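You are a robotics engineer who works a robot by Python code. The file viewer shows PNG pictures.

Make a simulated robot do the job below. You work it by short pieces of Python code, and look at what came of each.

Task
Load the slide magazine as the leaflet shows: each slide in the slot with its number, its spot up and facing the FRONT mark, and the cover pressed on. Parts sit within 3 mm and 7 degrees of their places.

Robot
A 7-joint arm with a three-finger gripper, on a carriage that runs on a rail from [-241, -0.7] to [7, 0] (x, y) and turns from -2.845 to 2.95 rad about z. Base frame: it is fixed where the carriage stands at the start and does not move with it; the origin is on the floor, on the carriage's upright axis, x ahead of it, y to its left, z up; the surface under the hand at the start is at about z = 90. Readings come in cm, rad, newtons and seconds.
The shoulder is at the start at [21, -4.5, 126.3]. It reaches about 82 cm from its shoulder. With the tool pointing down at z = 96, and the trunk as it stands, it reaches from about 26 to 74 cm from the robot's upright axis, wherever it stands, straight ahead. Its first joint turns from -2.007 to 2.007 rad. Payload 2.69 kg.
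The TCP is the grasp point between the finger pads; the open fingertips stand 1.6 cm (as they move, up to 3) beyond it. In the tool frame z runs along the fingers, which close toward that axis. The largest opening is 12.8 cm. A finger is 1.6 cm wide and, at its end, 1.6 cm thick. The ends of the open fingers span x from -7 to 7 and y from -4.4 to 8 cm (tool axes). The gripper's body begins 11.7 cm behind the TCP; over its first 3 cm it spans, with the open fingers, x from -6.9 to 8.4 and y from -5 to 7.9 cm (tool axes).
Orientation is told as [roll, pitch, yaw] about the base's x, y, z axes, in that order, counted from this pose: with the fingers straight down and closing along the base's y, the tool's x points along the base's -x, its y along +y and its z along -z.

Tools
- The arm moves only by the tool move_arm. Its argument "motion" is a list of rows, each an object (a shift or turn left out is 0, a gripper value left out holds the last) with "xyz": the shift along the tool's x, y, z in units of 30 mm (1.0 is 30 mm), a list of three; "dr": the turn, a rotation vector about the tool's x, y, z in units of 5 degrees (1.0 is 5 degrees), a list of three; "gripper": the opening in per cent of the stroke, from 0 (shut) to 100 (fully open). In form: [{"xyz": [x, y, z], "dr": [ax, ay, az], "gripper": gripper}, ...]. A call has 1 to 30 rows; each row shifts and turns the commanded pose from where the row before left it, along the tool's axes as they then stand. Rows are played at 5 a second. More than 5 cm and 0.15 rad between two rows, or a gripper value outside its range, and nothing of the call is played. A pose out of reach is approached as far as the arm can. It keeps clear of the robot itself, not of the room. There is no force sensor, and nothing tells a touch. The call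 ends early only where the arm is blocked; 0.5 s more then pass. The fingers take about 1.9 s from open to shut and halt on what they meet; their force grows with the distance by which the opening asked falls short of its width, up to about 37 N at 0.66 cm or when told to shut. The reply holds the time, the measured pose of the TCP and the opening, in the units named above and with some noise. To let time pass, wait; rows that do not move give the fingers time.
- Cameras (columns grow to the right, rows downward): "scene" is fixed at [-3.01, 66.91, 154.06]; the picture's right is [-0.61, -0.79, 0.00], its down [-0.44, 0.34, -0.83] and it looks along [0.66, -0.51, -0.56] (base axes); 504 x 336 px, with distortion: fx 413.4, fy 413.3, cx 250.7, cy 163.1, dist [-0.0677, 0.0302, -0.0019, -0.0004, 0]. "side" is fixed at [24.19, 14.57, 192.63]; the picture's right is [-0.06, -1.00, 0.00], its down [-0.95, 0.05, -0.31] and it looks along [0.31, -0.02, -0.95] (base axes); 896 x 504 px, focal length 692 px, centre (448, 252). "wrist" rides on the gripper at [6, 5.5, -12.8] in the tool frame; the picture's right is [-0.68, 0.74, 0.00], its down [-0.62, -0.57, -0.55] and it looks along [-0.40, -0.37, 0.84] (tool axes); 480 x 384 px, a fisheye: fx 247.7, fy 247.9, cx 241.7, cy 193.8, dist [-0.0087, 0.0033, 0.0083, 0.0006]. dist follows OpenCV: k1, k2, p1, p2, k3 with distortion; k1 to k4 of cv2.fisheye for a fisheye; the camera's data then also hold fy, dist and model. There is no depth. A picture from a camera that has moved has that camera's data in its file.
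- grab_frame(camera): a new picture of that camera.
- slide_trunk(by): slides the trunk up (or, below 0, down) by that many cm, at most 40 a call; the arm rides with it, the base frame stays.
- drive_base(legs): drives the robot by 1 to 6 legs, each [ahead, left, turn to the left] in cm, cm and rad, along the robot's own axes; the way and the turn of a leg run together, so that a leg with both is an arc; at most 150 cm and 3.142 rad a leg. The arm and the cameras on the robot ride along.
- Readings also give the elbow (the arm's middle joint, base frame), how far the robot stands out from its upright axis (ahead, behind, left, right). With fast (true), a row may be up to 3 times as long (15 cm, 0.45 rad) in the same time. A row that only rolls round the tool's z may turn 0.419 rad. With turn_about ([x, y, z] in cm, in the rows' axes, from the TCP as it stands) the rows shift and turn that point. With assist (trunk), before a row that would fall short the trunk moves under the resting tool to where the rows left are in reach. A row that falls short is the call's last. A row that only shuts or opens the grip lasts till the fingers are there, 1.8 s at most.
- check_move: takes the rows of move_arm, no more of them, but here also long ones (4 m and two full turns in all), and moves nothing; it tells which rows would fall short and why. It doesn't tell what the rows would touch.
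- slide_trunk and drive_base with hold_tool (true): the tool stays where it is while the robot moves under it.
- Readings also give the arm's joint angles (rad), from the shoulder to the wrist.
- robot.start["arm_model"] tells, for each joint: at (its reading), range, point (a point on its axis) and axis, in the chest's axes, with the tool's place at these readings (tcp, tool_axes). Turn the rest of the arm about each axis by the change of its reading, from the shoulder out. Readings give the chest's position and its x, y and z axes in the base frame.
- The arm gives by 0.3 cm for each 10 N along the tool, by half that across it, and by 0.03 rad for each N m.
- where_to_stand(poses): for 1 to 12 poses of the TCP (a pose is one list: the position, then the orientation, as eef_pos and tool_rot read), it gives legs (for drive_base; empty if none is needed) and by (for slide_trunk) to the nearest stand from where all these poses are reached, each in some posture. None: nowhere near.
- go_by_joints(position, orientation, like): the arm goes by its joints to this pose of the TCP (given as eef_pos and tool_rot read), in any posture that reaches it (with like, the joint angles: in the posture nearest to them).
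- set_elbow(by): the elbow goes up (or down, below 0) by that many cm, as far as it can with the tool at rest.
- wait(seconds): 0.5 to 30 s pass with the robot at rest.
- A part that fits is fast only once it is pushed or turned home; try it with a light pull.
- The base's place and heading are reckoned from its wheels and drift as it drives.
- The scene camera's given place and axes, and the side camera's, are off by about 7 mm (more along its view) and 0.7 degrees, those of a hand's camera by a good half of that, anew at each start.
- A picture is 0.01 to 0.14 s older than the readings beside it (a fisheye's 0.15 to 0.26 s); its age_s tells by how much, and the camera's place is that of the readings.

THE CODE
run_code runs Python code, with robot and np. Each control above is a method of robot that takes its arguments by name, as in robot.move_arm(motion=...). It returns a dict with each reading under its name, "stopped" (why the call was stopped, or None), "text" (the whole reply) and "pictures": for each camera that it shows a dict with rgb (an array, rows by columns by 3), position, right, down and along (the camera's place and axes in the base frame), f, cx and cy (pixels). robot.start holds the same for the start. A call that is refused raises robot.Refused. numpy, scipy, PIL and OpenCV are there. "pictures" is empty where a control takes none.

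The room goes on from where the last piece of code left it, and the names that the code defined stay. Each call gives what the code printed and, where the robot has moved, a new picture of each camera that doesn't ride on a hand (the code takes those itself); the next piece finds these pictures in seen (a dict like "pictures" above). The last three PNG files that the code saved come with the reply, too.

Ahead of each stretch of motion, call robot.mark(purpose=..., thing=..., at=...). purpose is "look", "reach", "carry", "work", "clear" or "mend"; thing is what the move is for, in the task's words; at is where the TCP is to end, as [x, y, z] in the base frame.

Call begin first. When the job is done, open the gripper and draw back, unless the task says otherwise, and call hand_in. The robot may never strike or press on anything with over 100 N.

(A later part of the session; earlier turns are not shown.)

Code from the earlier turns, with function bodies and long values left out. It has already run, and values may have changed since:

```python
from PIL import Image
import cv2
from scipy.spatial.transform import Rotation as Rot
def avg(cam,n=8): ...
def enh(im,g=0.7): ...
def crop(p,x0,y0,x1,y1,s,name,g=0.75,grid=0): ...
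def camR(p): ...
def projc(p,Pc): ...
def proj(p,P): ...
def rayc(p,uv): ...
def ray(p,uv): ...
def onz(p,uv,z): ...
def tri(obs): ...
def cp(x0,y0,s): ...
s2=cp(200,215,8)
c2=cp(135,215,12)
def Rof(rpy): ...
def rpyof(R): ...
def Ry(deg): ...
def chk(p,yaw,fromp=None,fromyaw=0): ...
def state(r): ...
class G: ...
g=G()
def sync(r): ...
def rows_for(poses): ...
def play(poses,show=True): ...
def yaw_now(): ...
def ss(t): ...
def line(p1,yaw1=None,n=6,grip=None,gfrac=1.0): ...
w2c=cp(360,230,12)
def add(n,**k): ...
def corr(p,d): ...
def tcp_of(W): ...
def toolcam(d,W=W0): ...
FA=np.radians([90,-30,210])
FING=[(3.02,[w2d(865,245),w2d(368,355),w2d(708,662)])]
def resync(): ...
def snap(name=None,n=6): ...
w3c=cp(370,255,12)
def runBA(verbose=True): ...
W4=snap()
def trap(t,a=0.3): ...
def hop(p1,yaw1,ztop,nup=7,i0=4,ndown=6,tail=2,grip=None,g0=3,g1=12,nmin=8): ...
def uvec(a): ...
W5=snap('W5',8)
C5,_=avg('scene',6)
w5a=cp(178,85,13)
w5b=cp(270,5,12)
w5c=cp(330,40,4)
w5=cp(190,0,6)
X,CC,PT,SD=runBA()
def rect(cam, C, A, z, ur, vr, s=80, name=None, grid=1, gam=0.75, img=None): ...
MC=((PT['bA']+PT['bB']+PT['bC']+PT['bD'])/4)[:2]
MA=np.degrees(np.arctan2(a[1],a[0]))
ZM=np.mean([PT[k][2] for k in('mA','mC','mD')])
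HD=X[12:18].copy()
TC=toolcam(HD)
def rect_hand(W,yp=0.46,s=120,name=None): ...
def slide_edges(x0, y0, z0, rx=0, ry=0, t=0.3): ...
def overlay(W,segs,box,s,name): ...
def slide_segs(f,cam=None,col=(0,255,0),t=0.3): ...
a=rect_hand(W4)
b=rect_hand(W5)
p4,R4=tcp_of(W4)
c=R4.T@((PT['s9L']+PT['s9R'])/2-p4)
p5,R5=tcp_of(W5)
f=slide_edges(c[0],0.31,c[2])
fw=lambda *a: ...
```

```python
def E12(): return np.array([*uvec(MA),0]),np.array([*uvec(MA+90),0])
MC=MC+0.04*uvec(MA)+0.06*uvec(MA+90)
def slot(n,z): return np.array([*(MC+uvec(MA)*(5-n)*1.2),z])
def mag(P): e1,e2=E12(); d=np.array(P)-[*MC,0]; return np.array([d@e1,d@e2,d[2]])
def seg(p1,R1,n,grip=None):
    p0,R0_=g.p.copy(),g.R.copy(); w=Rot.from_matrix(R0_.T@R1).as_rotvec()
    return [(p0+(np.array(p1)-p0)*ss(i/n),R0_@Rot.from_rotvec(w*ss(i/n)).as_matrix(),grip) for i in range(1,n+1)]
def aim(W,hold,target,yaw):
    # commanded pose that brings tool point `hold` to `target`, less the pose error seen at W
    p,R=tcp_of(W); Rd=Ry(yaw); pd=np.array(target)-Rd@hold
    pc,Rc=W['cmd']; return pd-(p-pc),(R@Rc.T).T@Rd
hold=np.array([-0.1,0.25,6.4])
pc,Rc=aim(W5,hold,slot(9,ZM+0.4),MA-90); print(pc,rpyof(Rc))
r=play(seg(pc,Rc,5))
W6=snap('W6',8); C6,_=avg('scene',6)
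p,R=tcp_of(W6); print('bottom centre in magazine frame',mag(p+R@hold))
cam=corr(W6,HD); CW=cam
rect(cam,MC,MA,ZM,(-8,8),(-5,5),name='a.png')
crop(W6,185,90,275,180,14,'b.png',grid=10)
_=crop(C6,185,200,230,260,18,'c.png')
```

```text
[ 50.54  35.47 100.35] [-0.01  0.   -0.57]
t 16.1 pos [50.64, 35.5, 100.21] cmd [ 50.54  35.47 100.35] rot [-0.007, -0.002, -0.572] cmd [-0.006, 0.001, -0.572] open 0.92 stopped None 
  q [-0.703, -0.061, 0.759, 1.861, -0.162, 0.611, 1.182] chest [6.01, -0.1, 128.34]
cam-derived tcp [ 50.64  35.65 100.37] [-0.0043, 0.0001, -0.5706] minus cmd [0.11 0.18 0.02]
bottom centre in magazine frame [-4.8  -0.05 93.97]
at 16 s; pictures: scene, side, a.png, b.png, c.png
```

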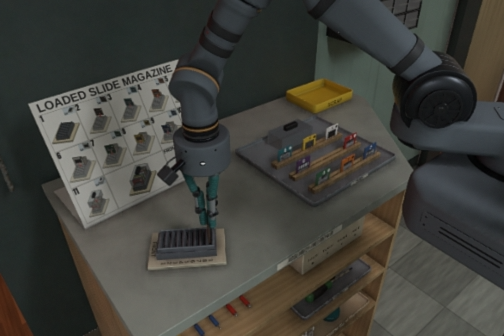

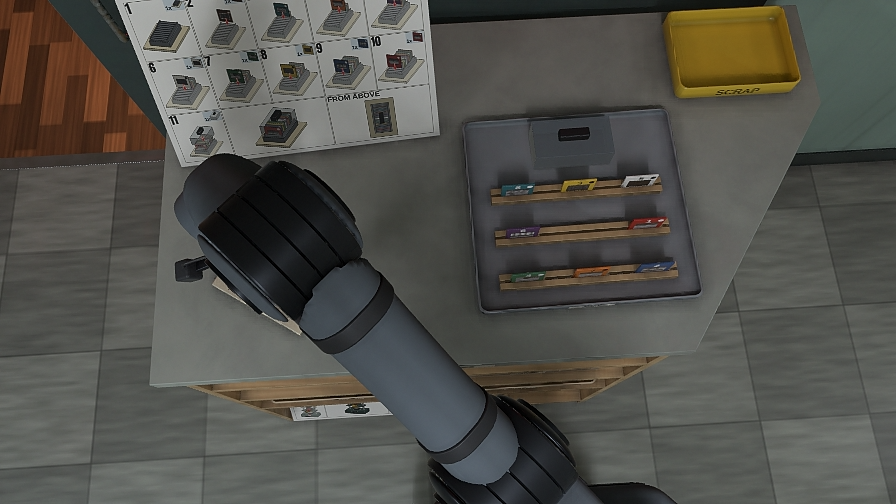

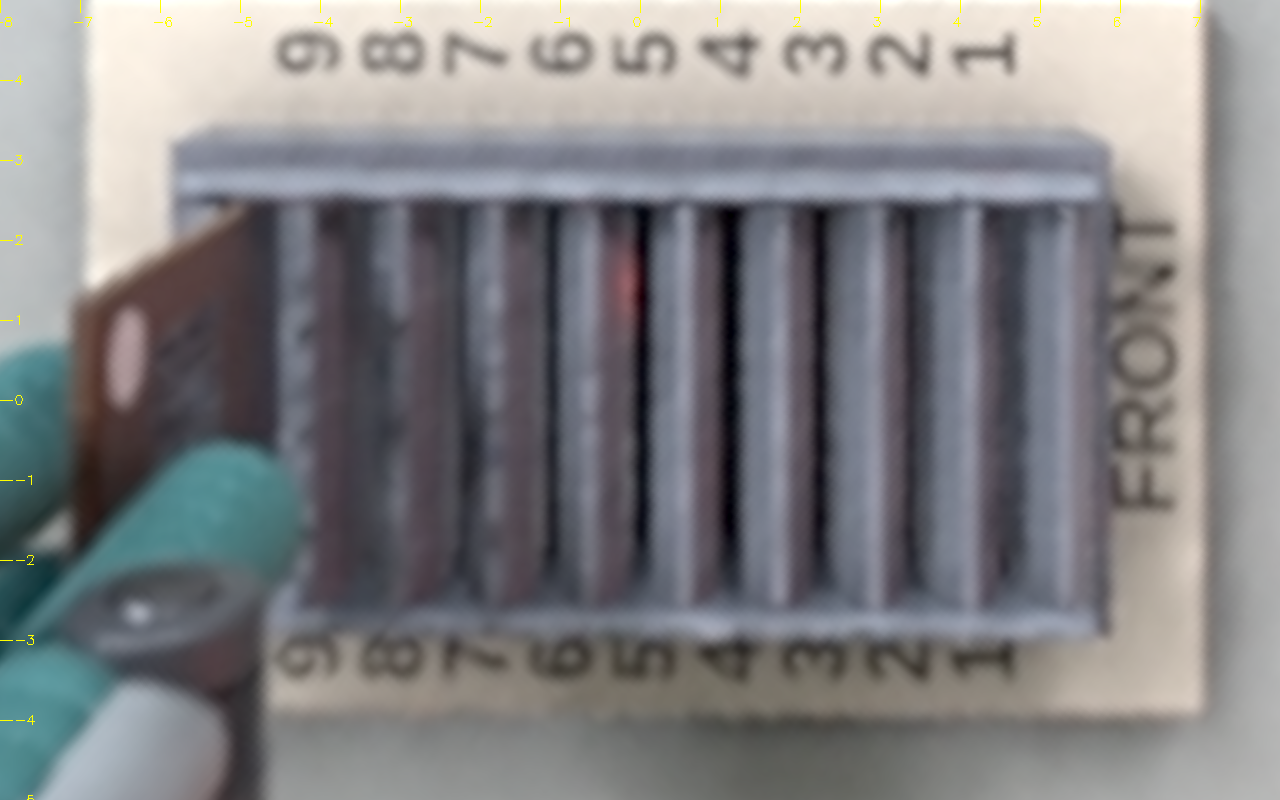

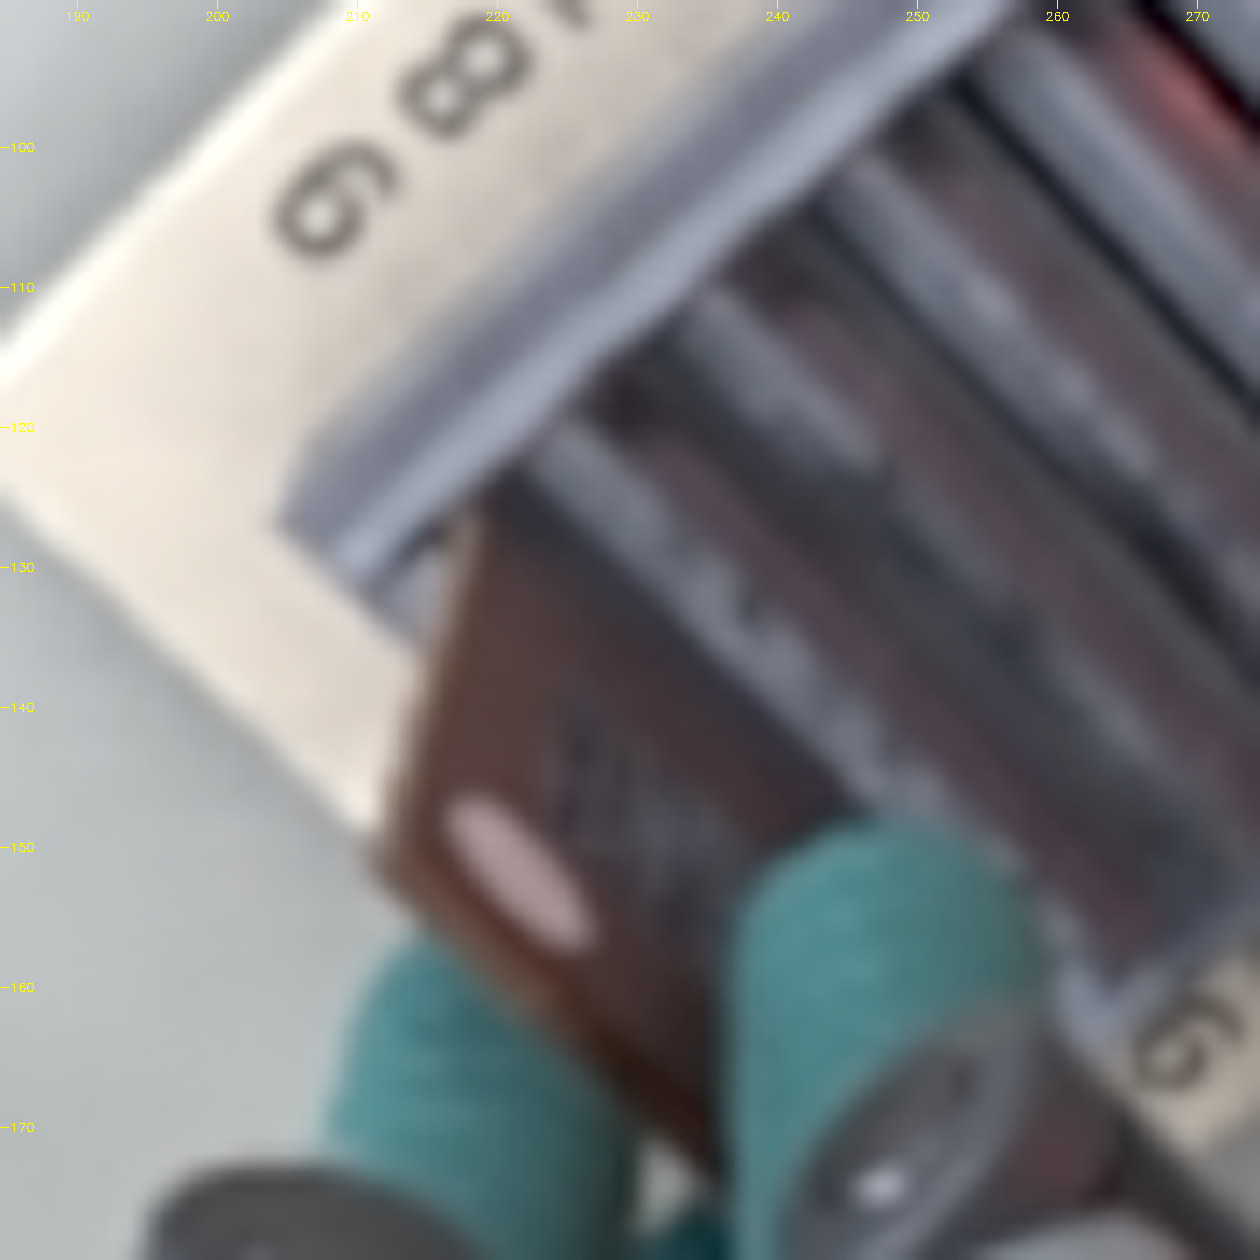

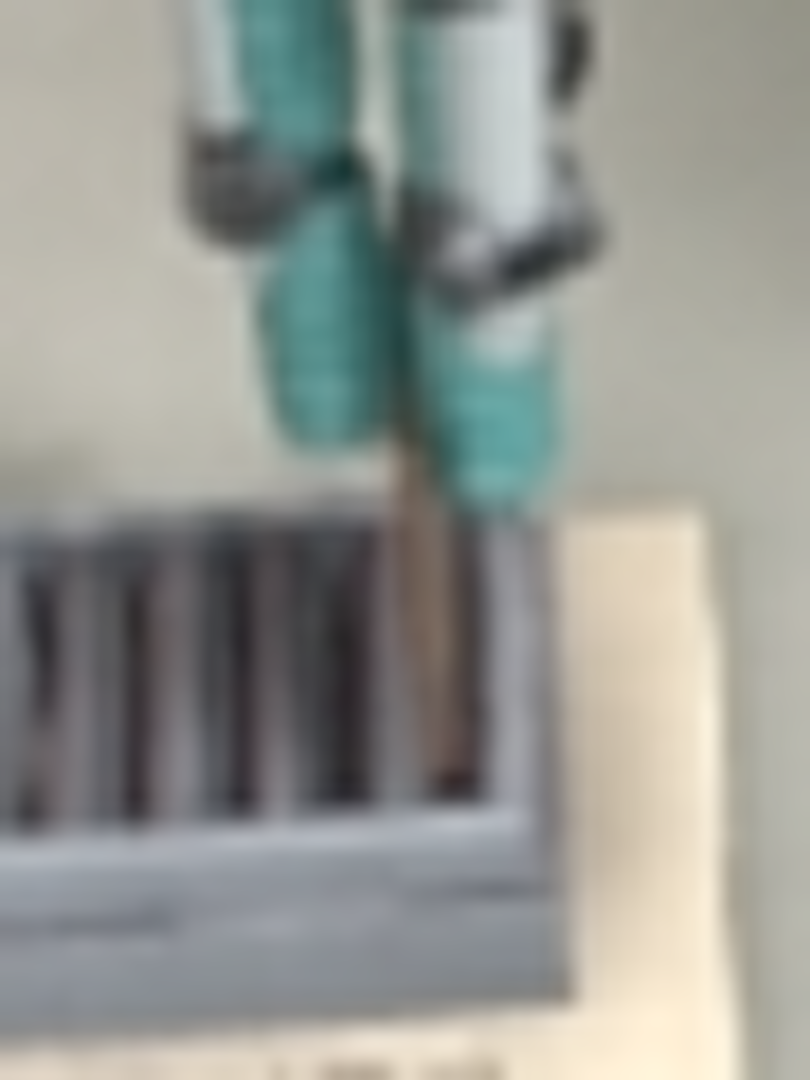

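```python
e1,e2=E12()
r=play(seg(g.p+[0,0,-1.4]-0.01*e2,g.R,5))
W7=snap('W7',8); C7,_=avg('scene',6)
p,R=tcp_of(W7); print('bottom centre in magazine frame',mag(p+R@hold))
rect(corr(W7,HD),MC,MA,ZM,(-8,8),(-5,5),name='a.png')
Image.fromarray(np.hstack([rect_hand(W6),rect_hand(W7)])).save('b.png')
_=crop(C7,185,200,230,260,18,'c.png')
```

```text
t 17.4 pos [50.73, 35.53, 98.98] cmd [50.55 35.46 98.95] rot [-0.001, -0.009, -0.571] cmd [-0.006, 0.001, -0.572] open 0.92 stopped None 
  q [-0.707, -0.058, 0.792, 1.866, -0.159, 0.559, 1.208] chest [6.05, -0.14, 128.34]
cam-derived tcp [50.76 35.54 98.9 ] [-0.0012, -0.006, -0.5713] minus cmd [ 0.21  0.08 -0.05]
bottom centre in magazine frame [-4.81 -0.25 92.5 ]
at 17 s; pictures: scene, side, a.png, b.png, c.png
```

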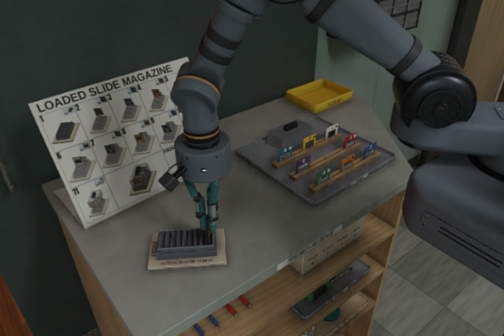

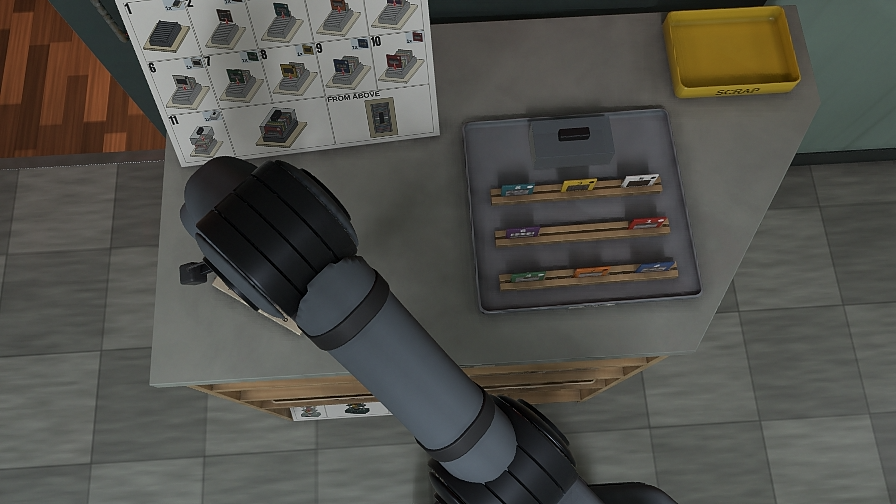

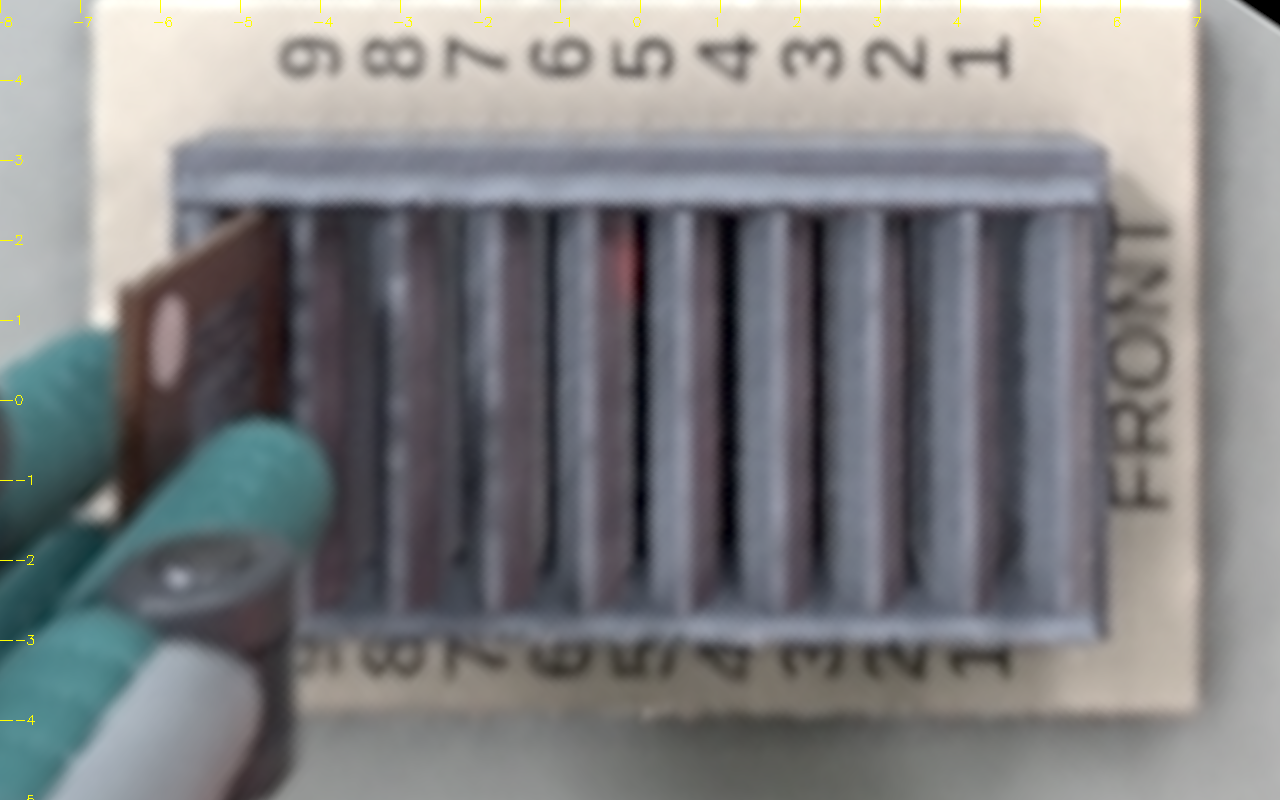

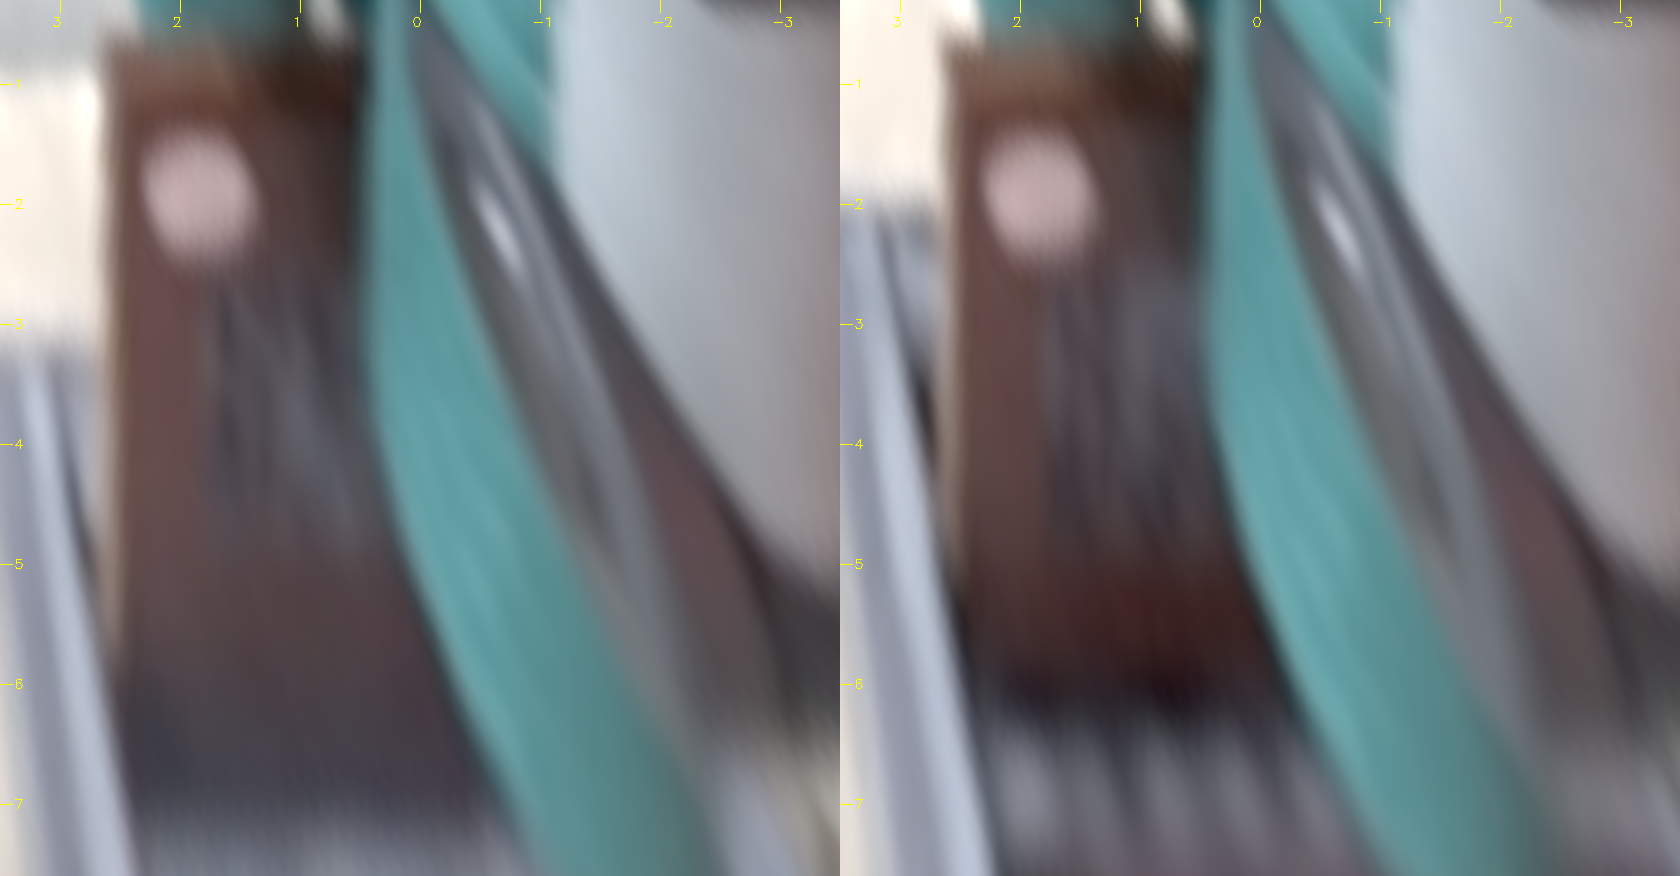

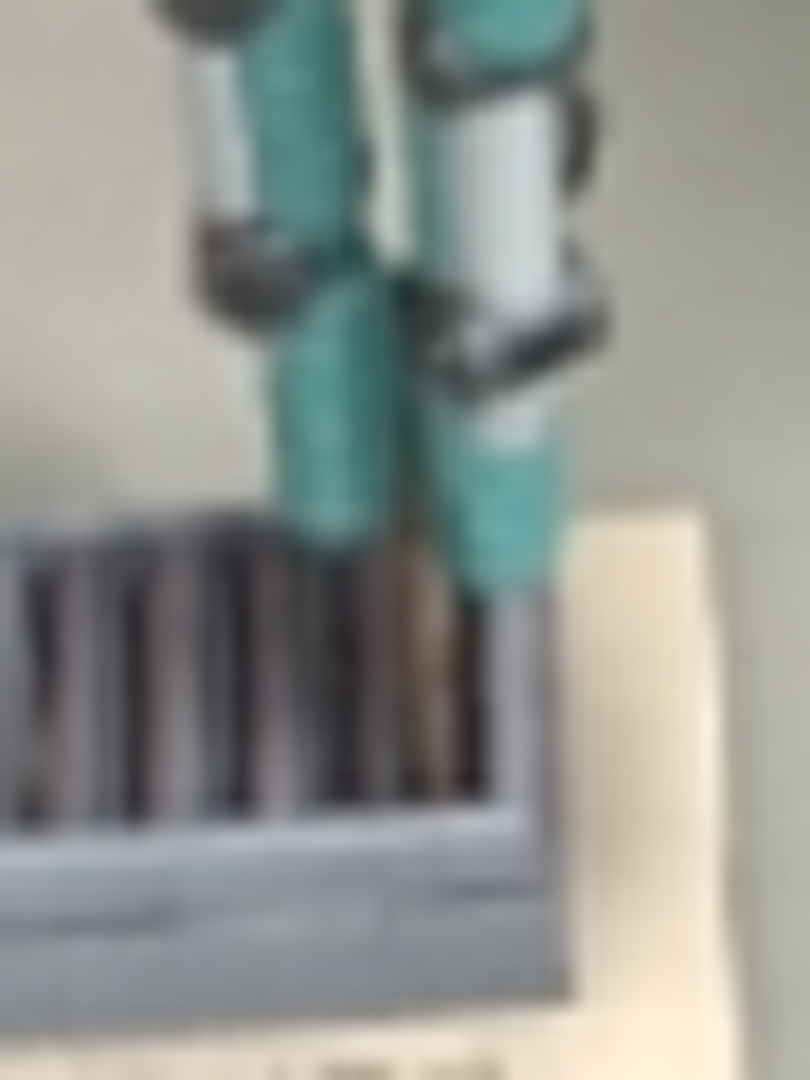

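```python
P=seg(g.p+[0,0,-1.45]+0.04*e2,g.R,5); P.append((P[-1][0],P[-1][1],None))
r=play(P)
W8=snap('W8',6)
p,R=tcp_of(W8); print('bottom centre in magazine frame',mag(p+R@hold))
rect(corr(W8,HD),MC,MA,ZM,(-8,8),(-5,5),name='a.png')
Image.fromarray(np.hstack([rect_hand(W7),rect_hand(W8)])).save('b.png')
```

```text
t 18.7 pos [50.82, 35.48, 97.45] cmd [50.51 35.48 97.5 ] rot [-0.002, -0.005, -0.571] cmd [-0.006, 0.001, -0.572] open 0.92 stopped None 
  q [-0.707, -0.056, 0.834, 1.862, -0.147, 0.517, 1.216] chest [6.04, -0.11, 128.34]
cam-derived tcp [50.77 35.49 97.49] [-0.0026, -0.0031, -0.571] minus cmd [ 0.25  0.   -0.01]
bottom centre in magazine frame [-4.86 -0.27 91.09]
at 19 s; pictures: scene, side, a.png, b.png
```

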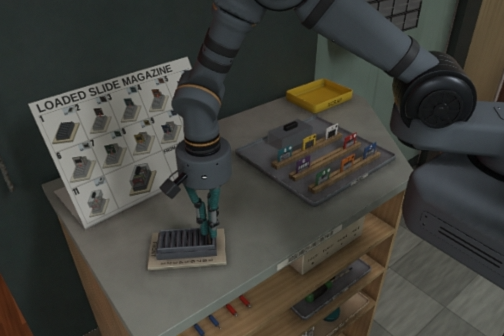

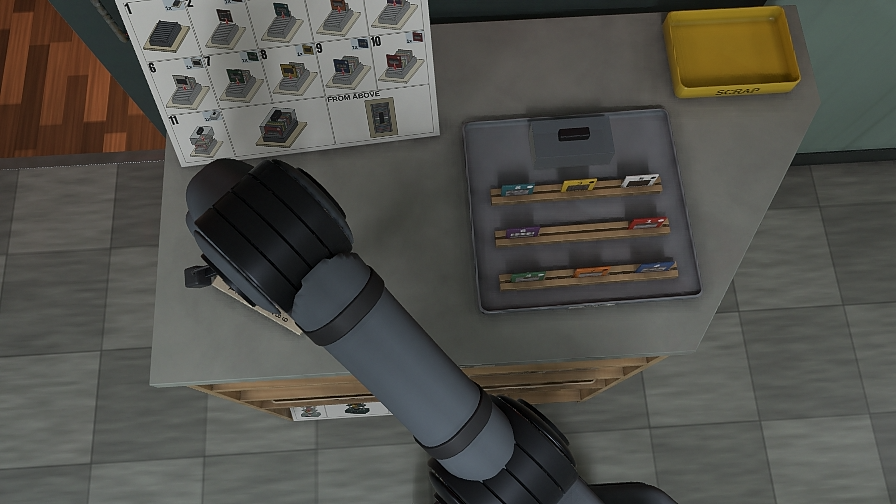

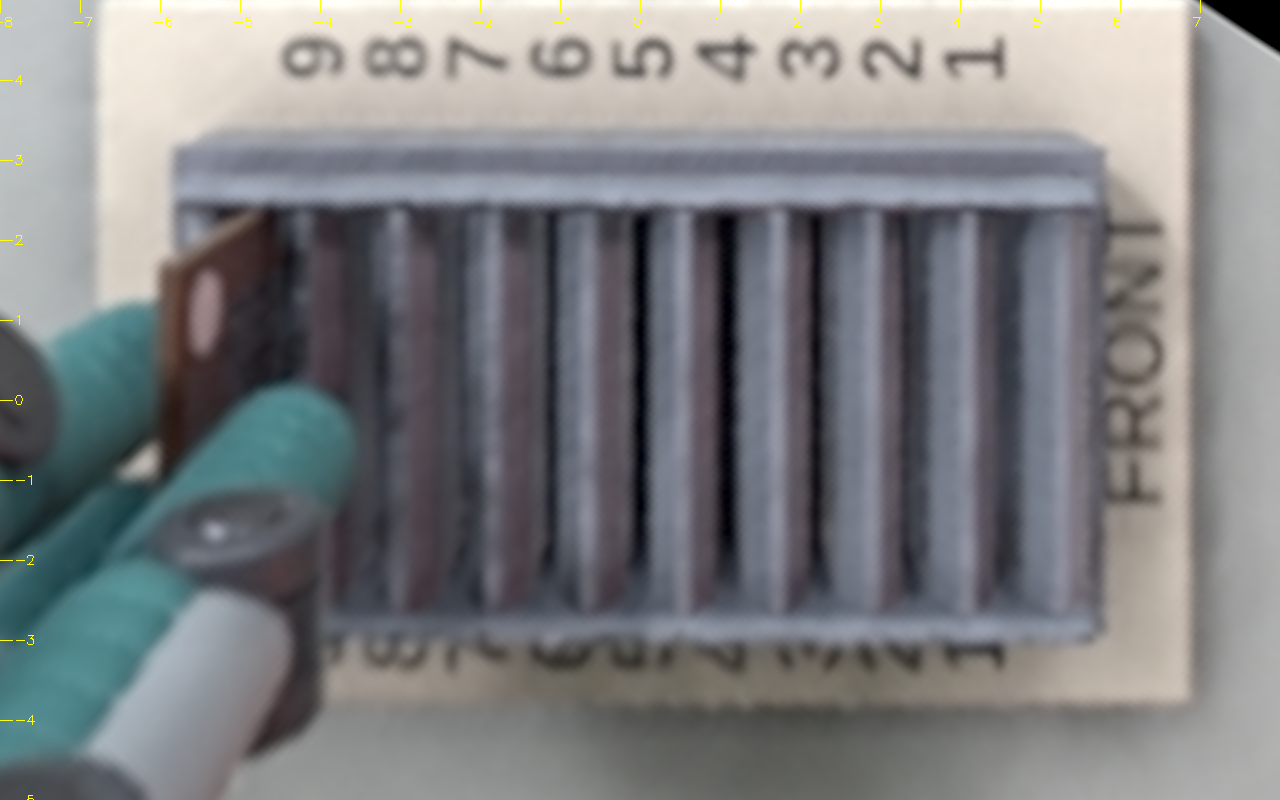

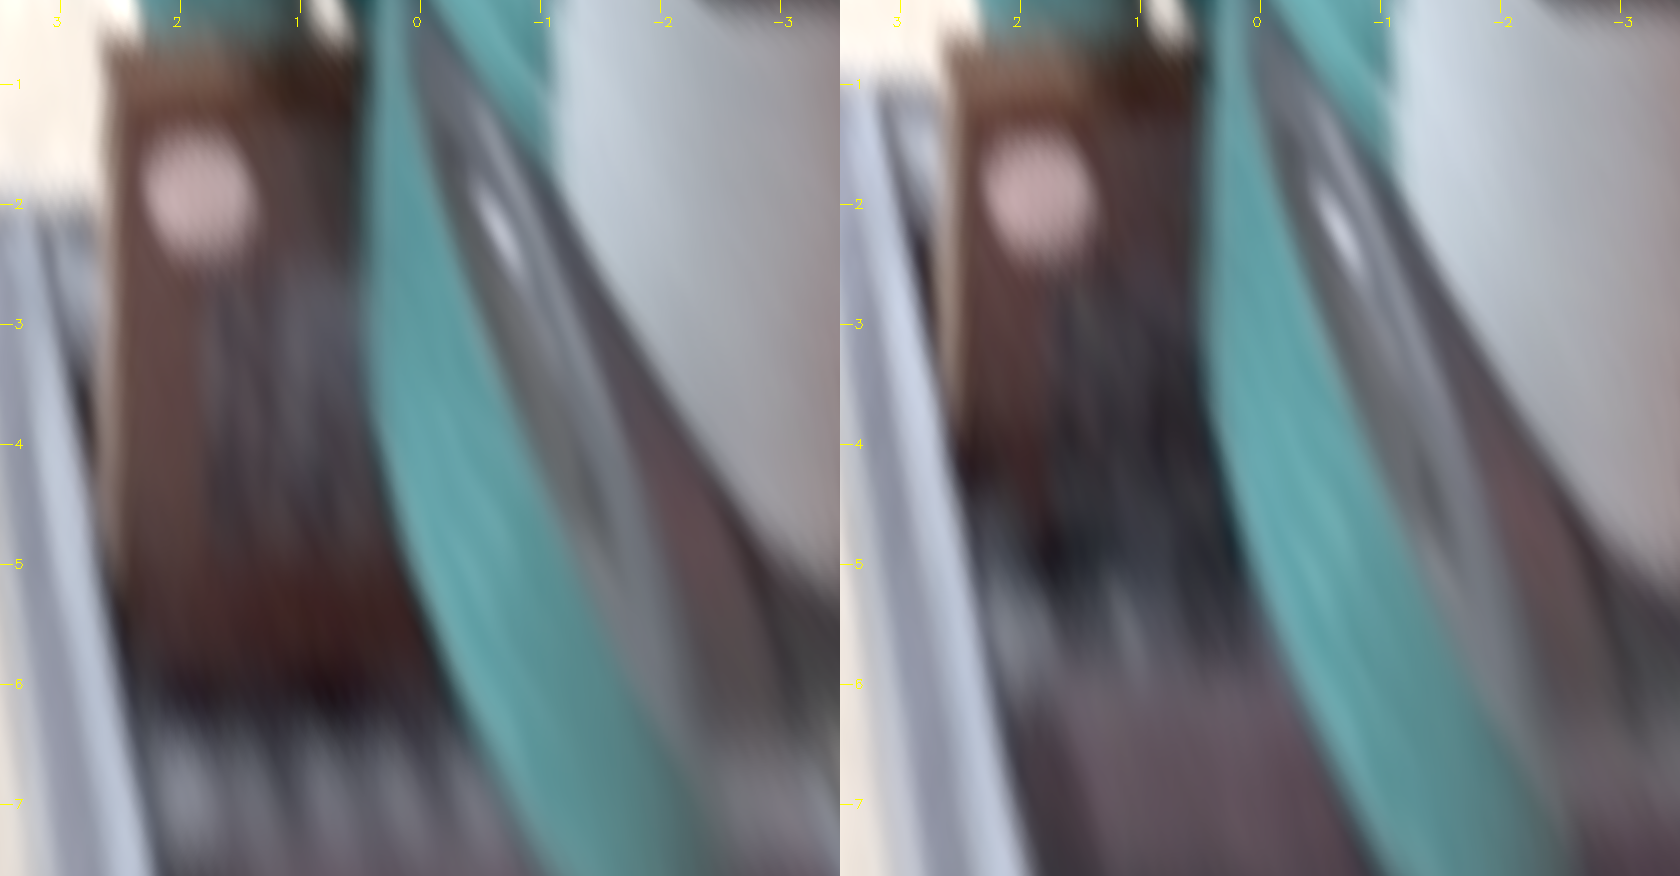

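```python
robot.mark(purpose='clear',thing='slide 9',at=[float(v) for v in g.p])
r=play([(g.p,g.R,24)])
W9=snap('W9',6); C9,_=avg('scene',6)
rect(corr(W9,HD),MC,MA,ZM,(-8,8),(-5,5),name='a.png')
Image.fromarray(np.hstack([rect_hand(W8),rect_hand(W9)])).save('b.png')
_=crop(C9,185,200,230,260,18,'c.png')
```

```text
t 19.5 pos [50.56, 35.5, 97.43] cmd [50.51 35.48 97.5 ] rot [-0.008, -0.001, -0.571] cmd [-0.006, 0.001, -0.572] open 3.12 stopped None 
  q [-0.707, -0.058, 0.838, 1.855, -0.141, 0.527, 1.208] chest [5.99, -0.09, 128.34]
cam-derived tcp [50.48 35.73 97.43] [-0.0069, 0.0014, -0.5714] minus cmd [-0.04  0.24 -0.07]
at 20 s; pictures: scene, side, a.png, b.png, c.png
```

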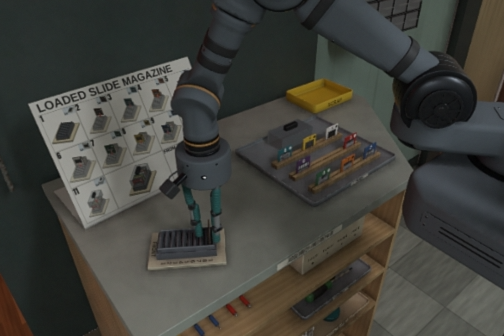

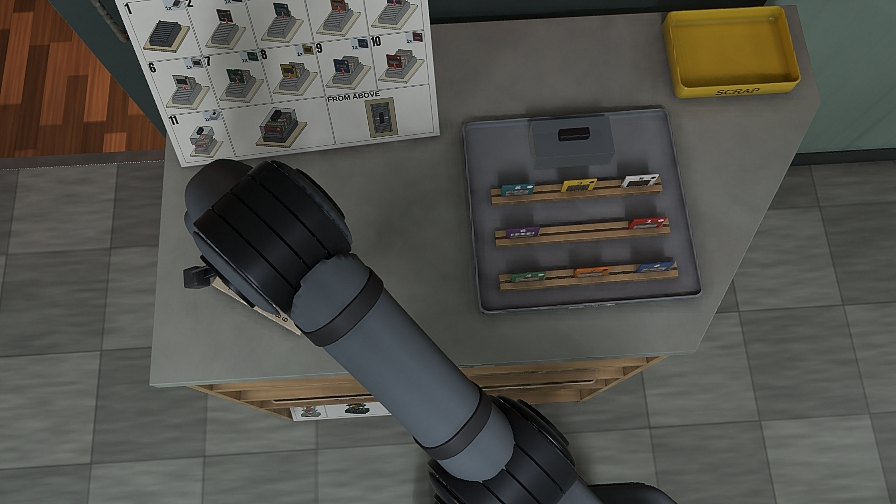

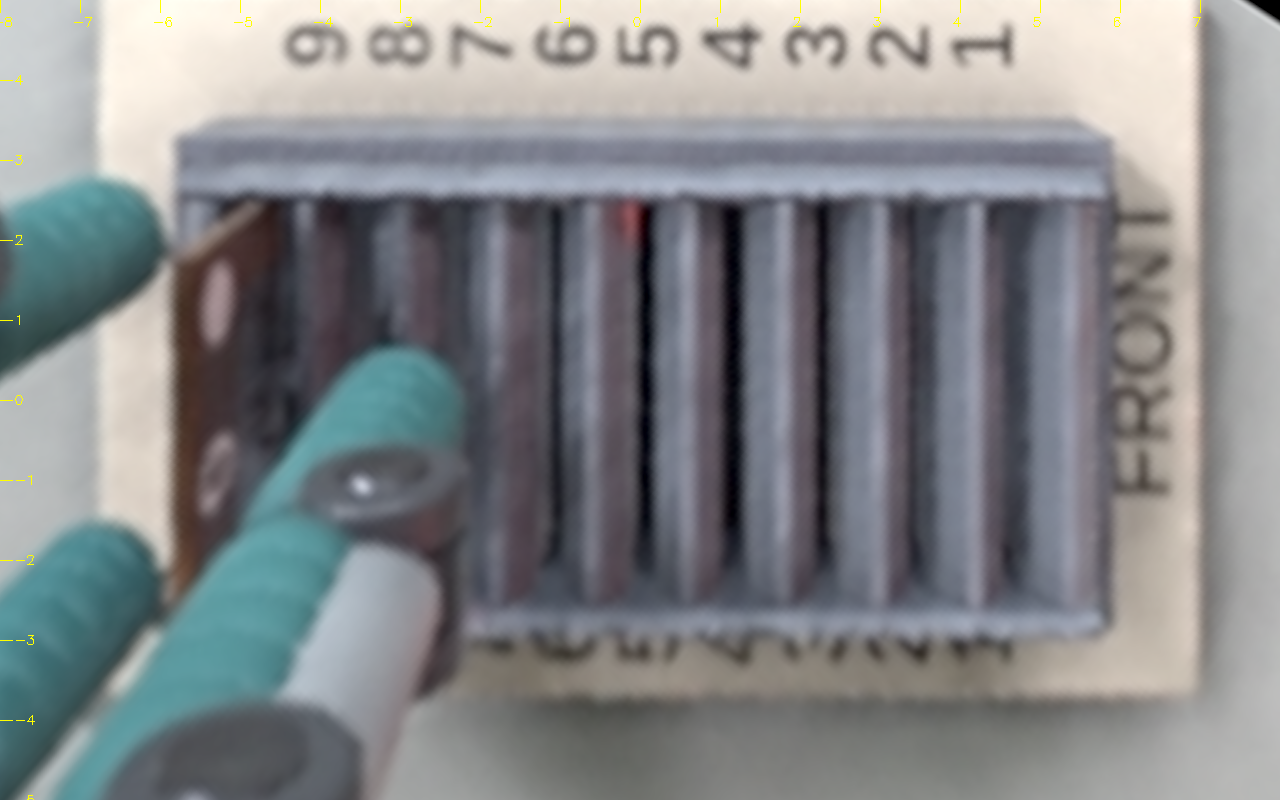

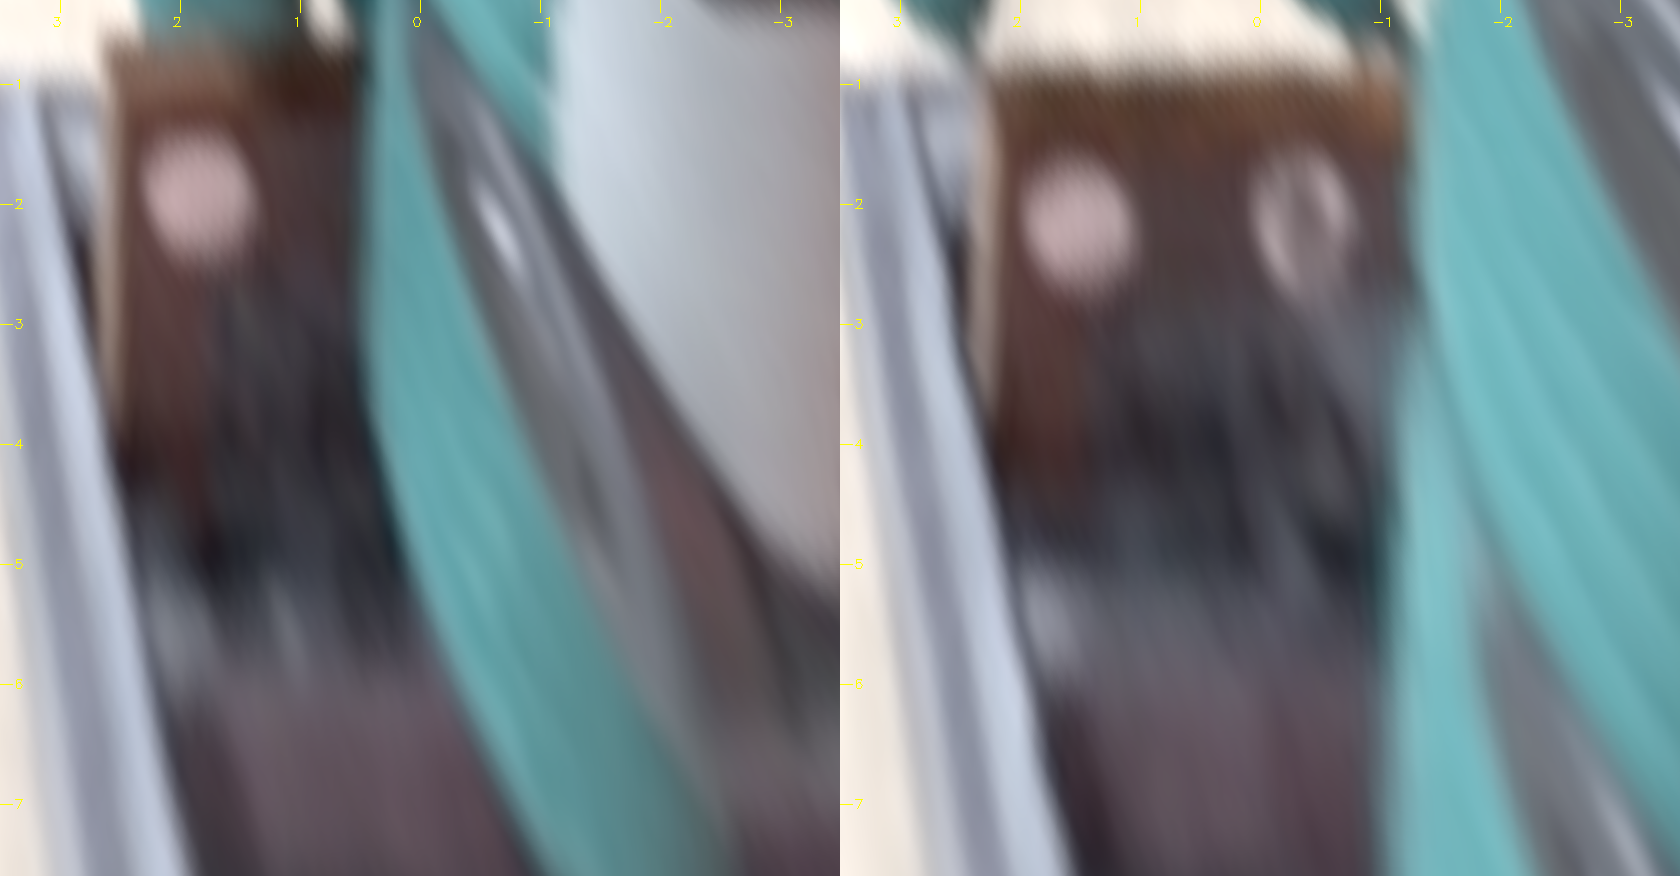

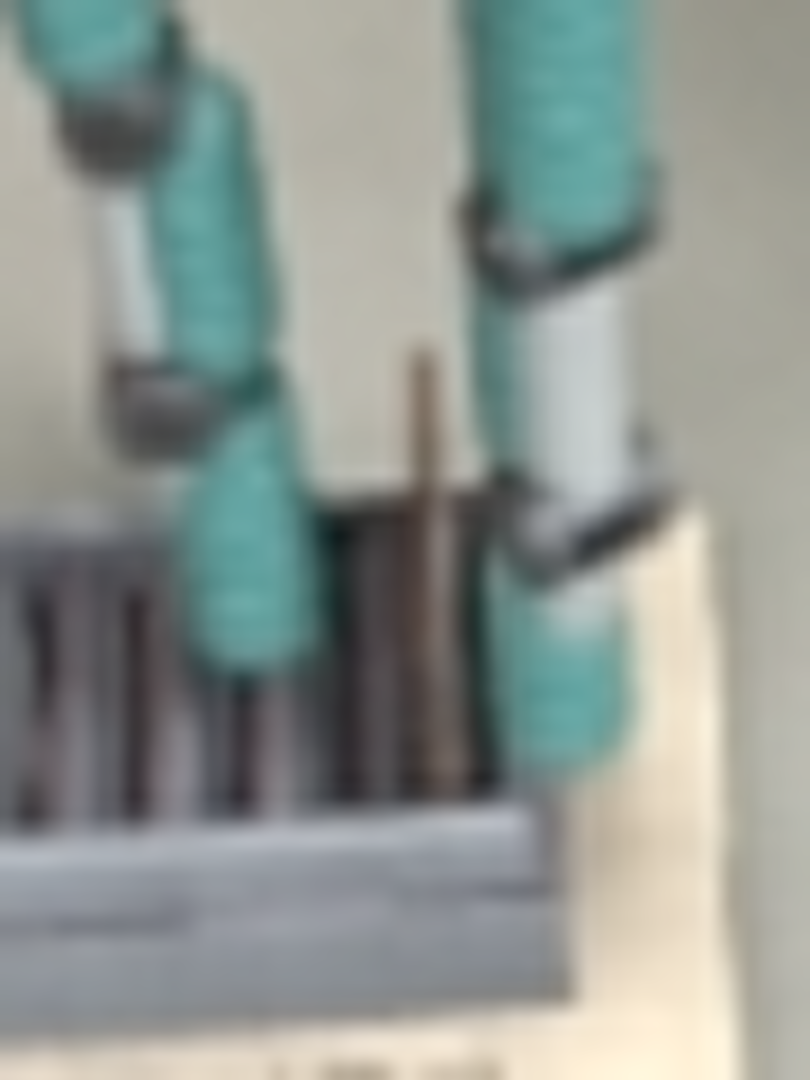

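```python
c9=cp(185,200,18)
def onu(cam,uv,u):
    e1,e2=E12(); d=ray(cam,uv)[0]; o=cam['position']; t=(u-mag(o)[0])/(d@e1); return mag(o+t*d)
def onv(cam,uv,v):
    e1,e2=E12(); d=ray(cam,uv)[0]; o=cam['position']; t=(v-mag(o)[1])/(d@e2); return mag(o+t*d)
print('slide 9 far top corner',onv(CC['scene'],c9(422,343),-2.6))
print('slide 9 near top corner',onv(CC['scene'],c9(432,585),2.4))
def finger_segs(W,op,tz,cam,use_cmd=False):
    p,R=tcp_of(W); S=[]; rr=op/2+.8
    for a in FA:
        ph=np.linspace(0,2*np.pi,13); ring=[p+R@np.array([rr*np.cos(a)+.7*np.cos(t),rr*np.sin(a)+.7*np.sin(t),tz]) for t in ph]
        S+=[(cam,ring[i],ring[i+1],(255,0,0)) for i in range(12)]
    return S
def mp(u,v,z): e1,e2=E12(); return np.array([*MC,z])+u*e1+v*e2
def seated(n,cam,z=95.85,v0=-0.15):
    u=(5-n)*1.2; return [(cam,mp(u,v0-2.5,z),mp(u,v0+2.5,z),(0,255,0)),(cam,mp(u,v0+2.5,z),mp(u,v0+2.5,93.4),(0,255,0))]
a=overlay(C6,finger_segs(W6,.92,2.83,CC['scene']),(190,200,225,255),16,None)
b=overlay(C9,finger_segs(W9,3.12,3.0,CC['scene'])+seated(9,CC['scene']),(190,200,225,255),16,None)
c=overlay(C5,finger_segs(W5,.92,2.83,CC['scene']),(190,185,225,240),16,None)
Image.fromarray(np.hstack([c,a,b])).save('a.png')
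cam=corr(W9,HD)
_=overlay(W9,seated(9,cam),(190,110,300,220),11,'b.png')
```

```text
slide 9 far top corner [-4.79 -2.6  96.01]
slide 9 near top corner [-4.9   2.4  96.85]
at 20 s; pictures: a.png, b.png
```

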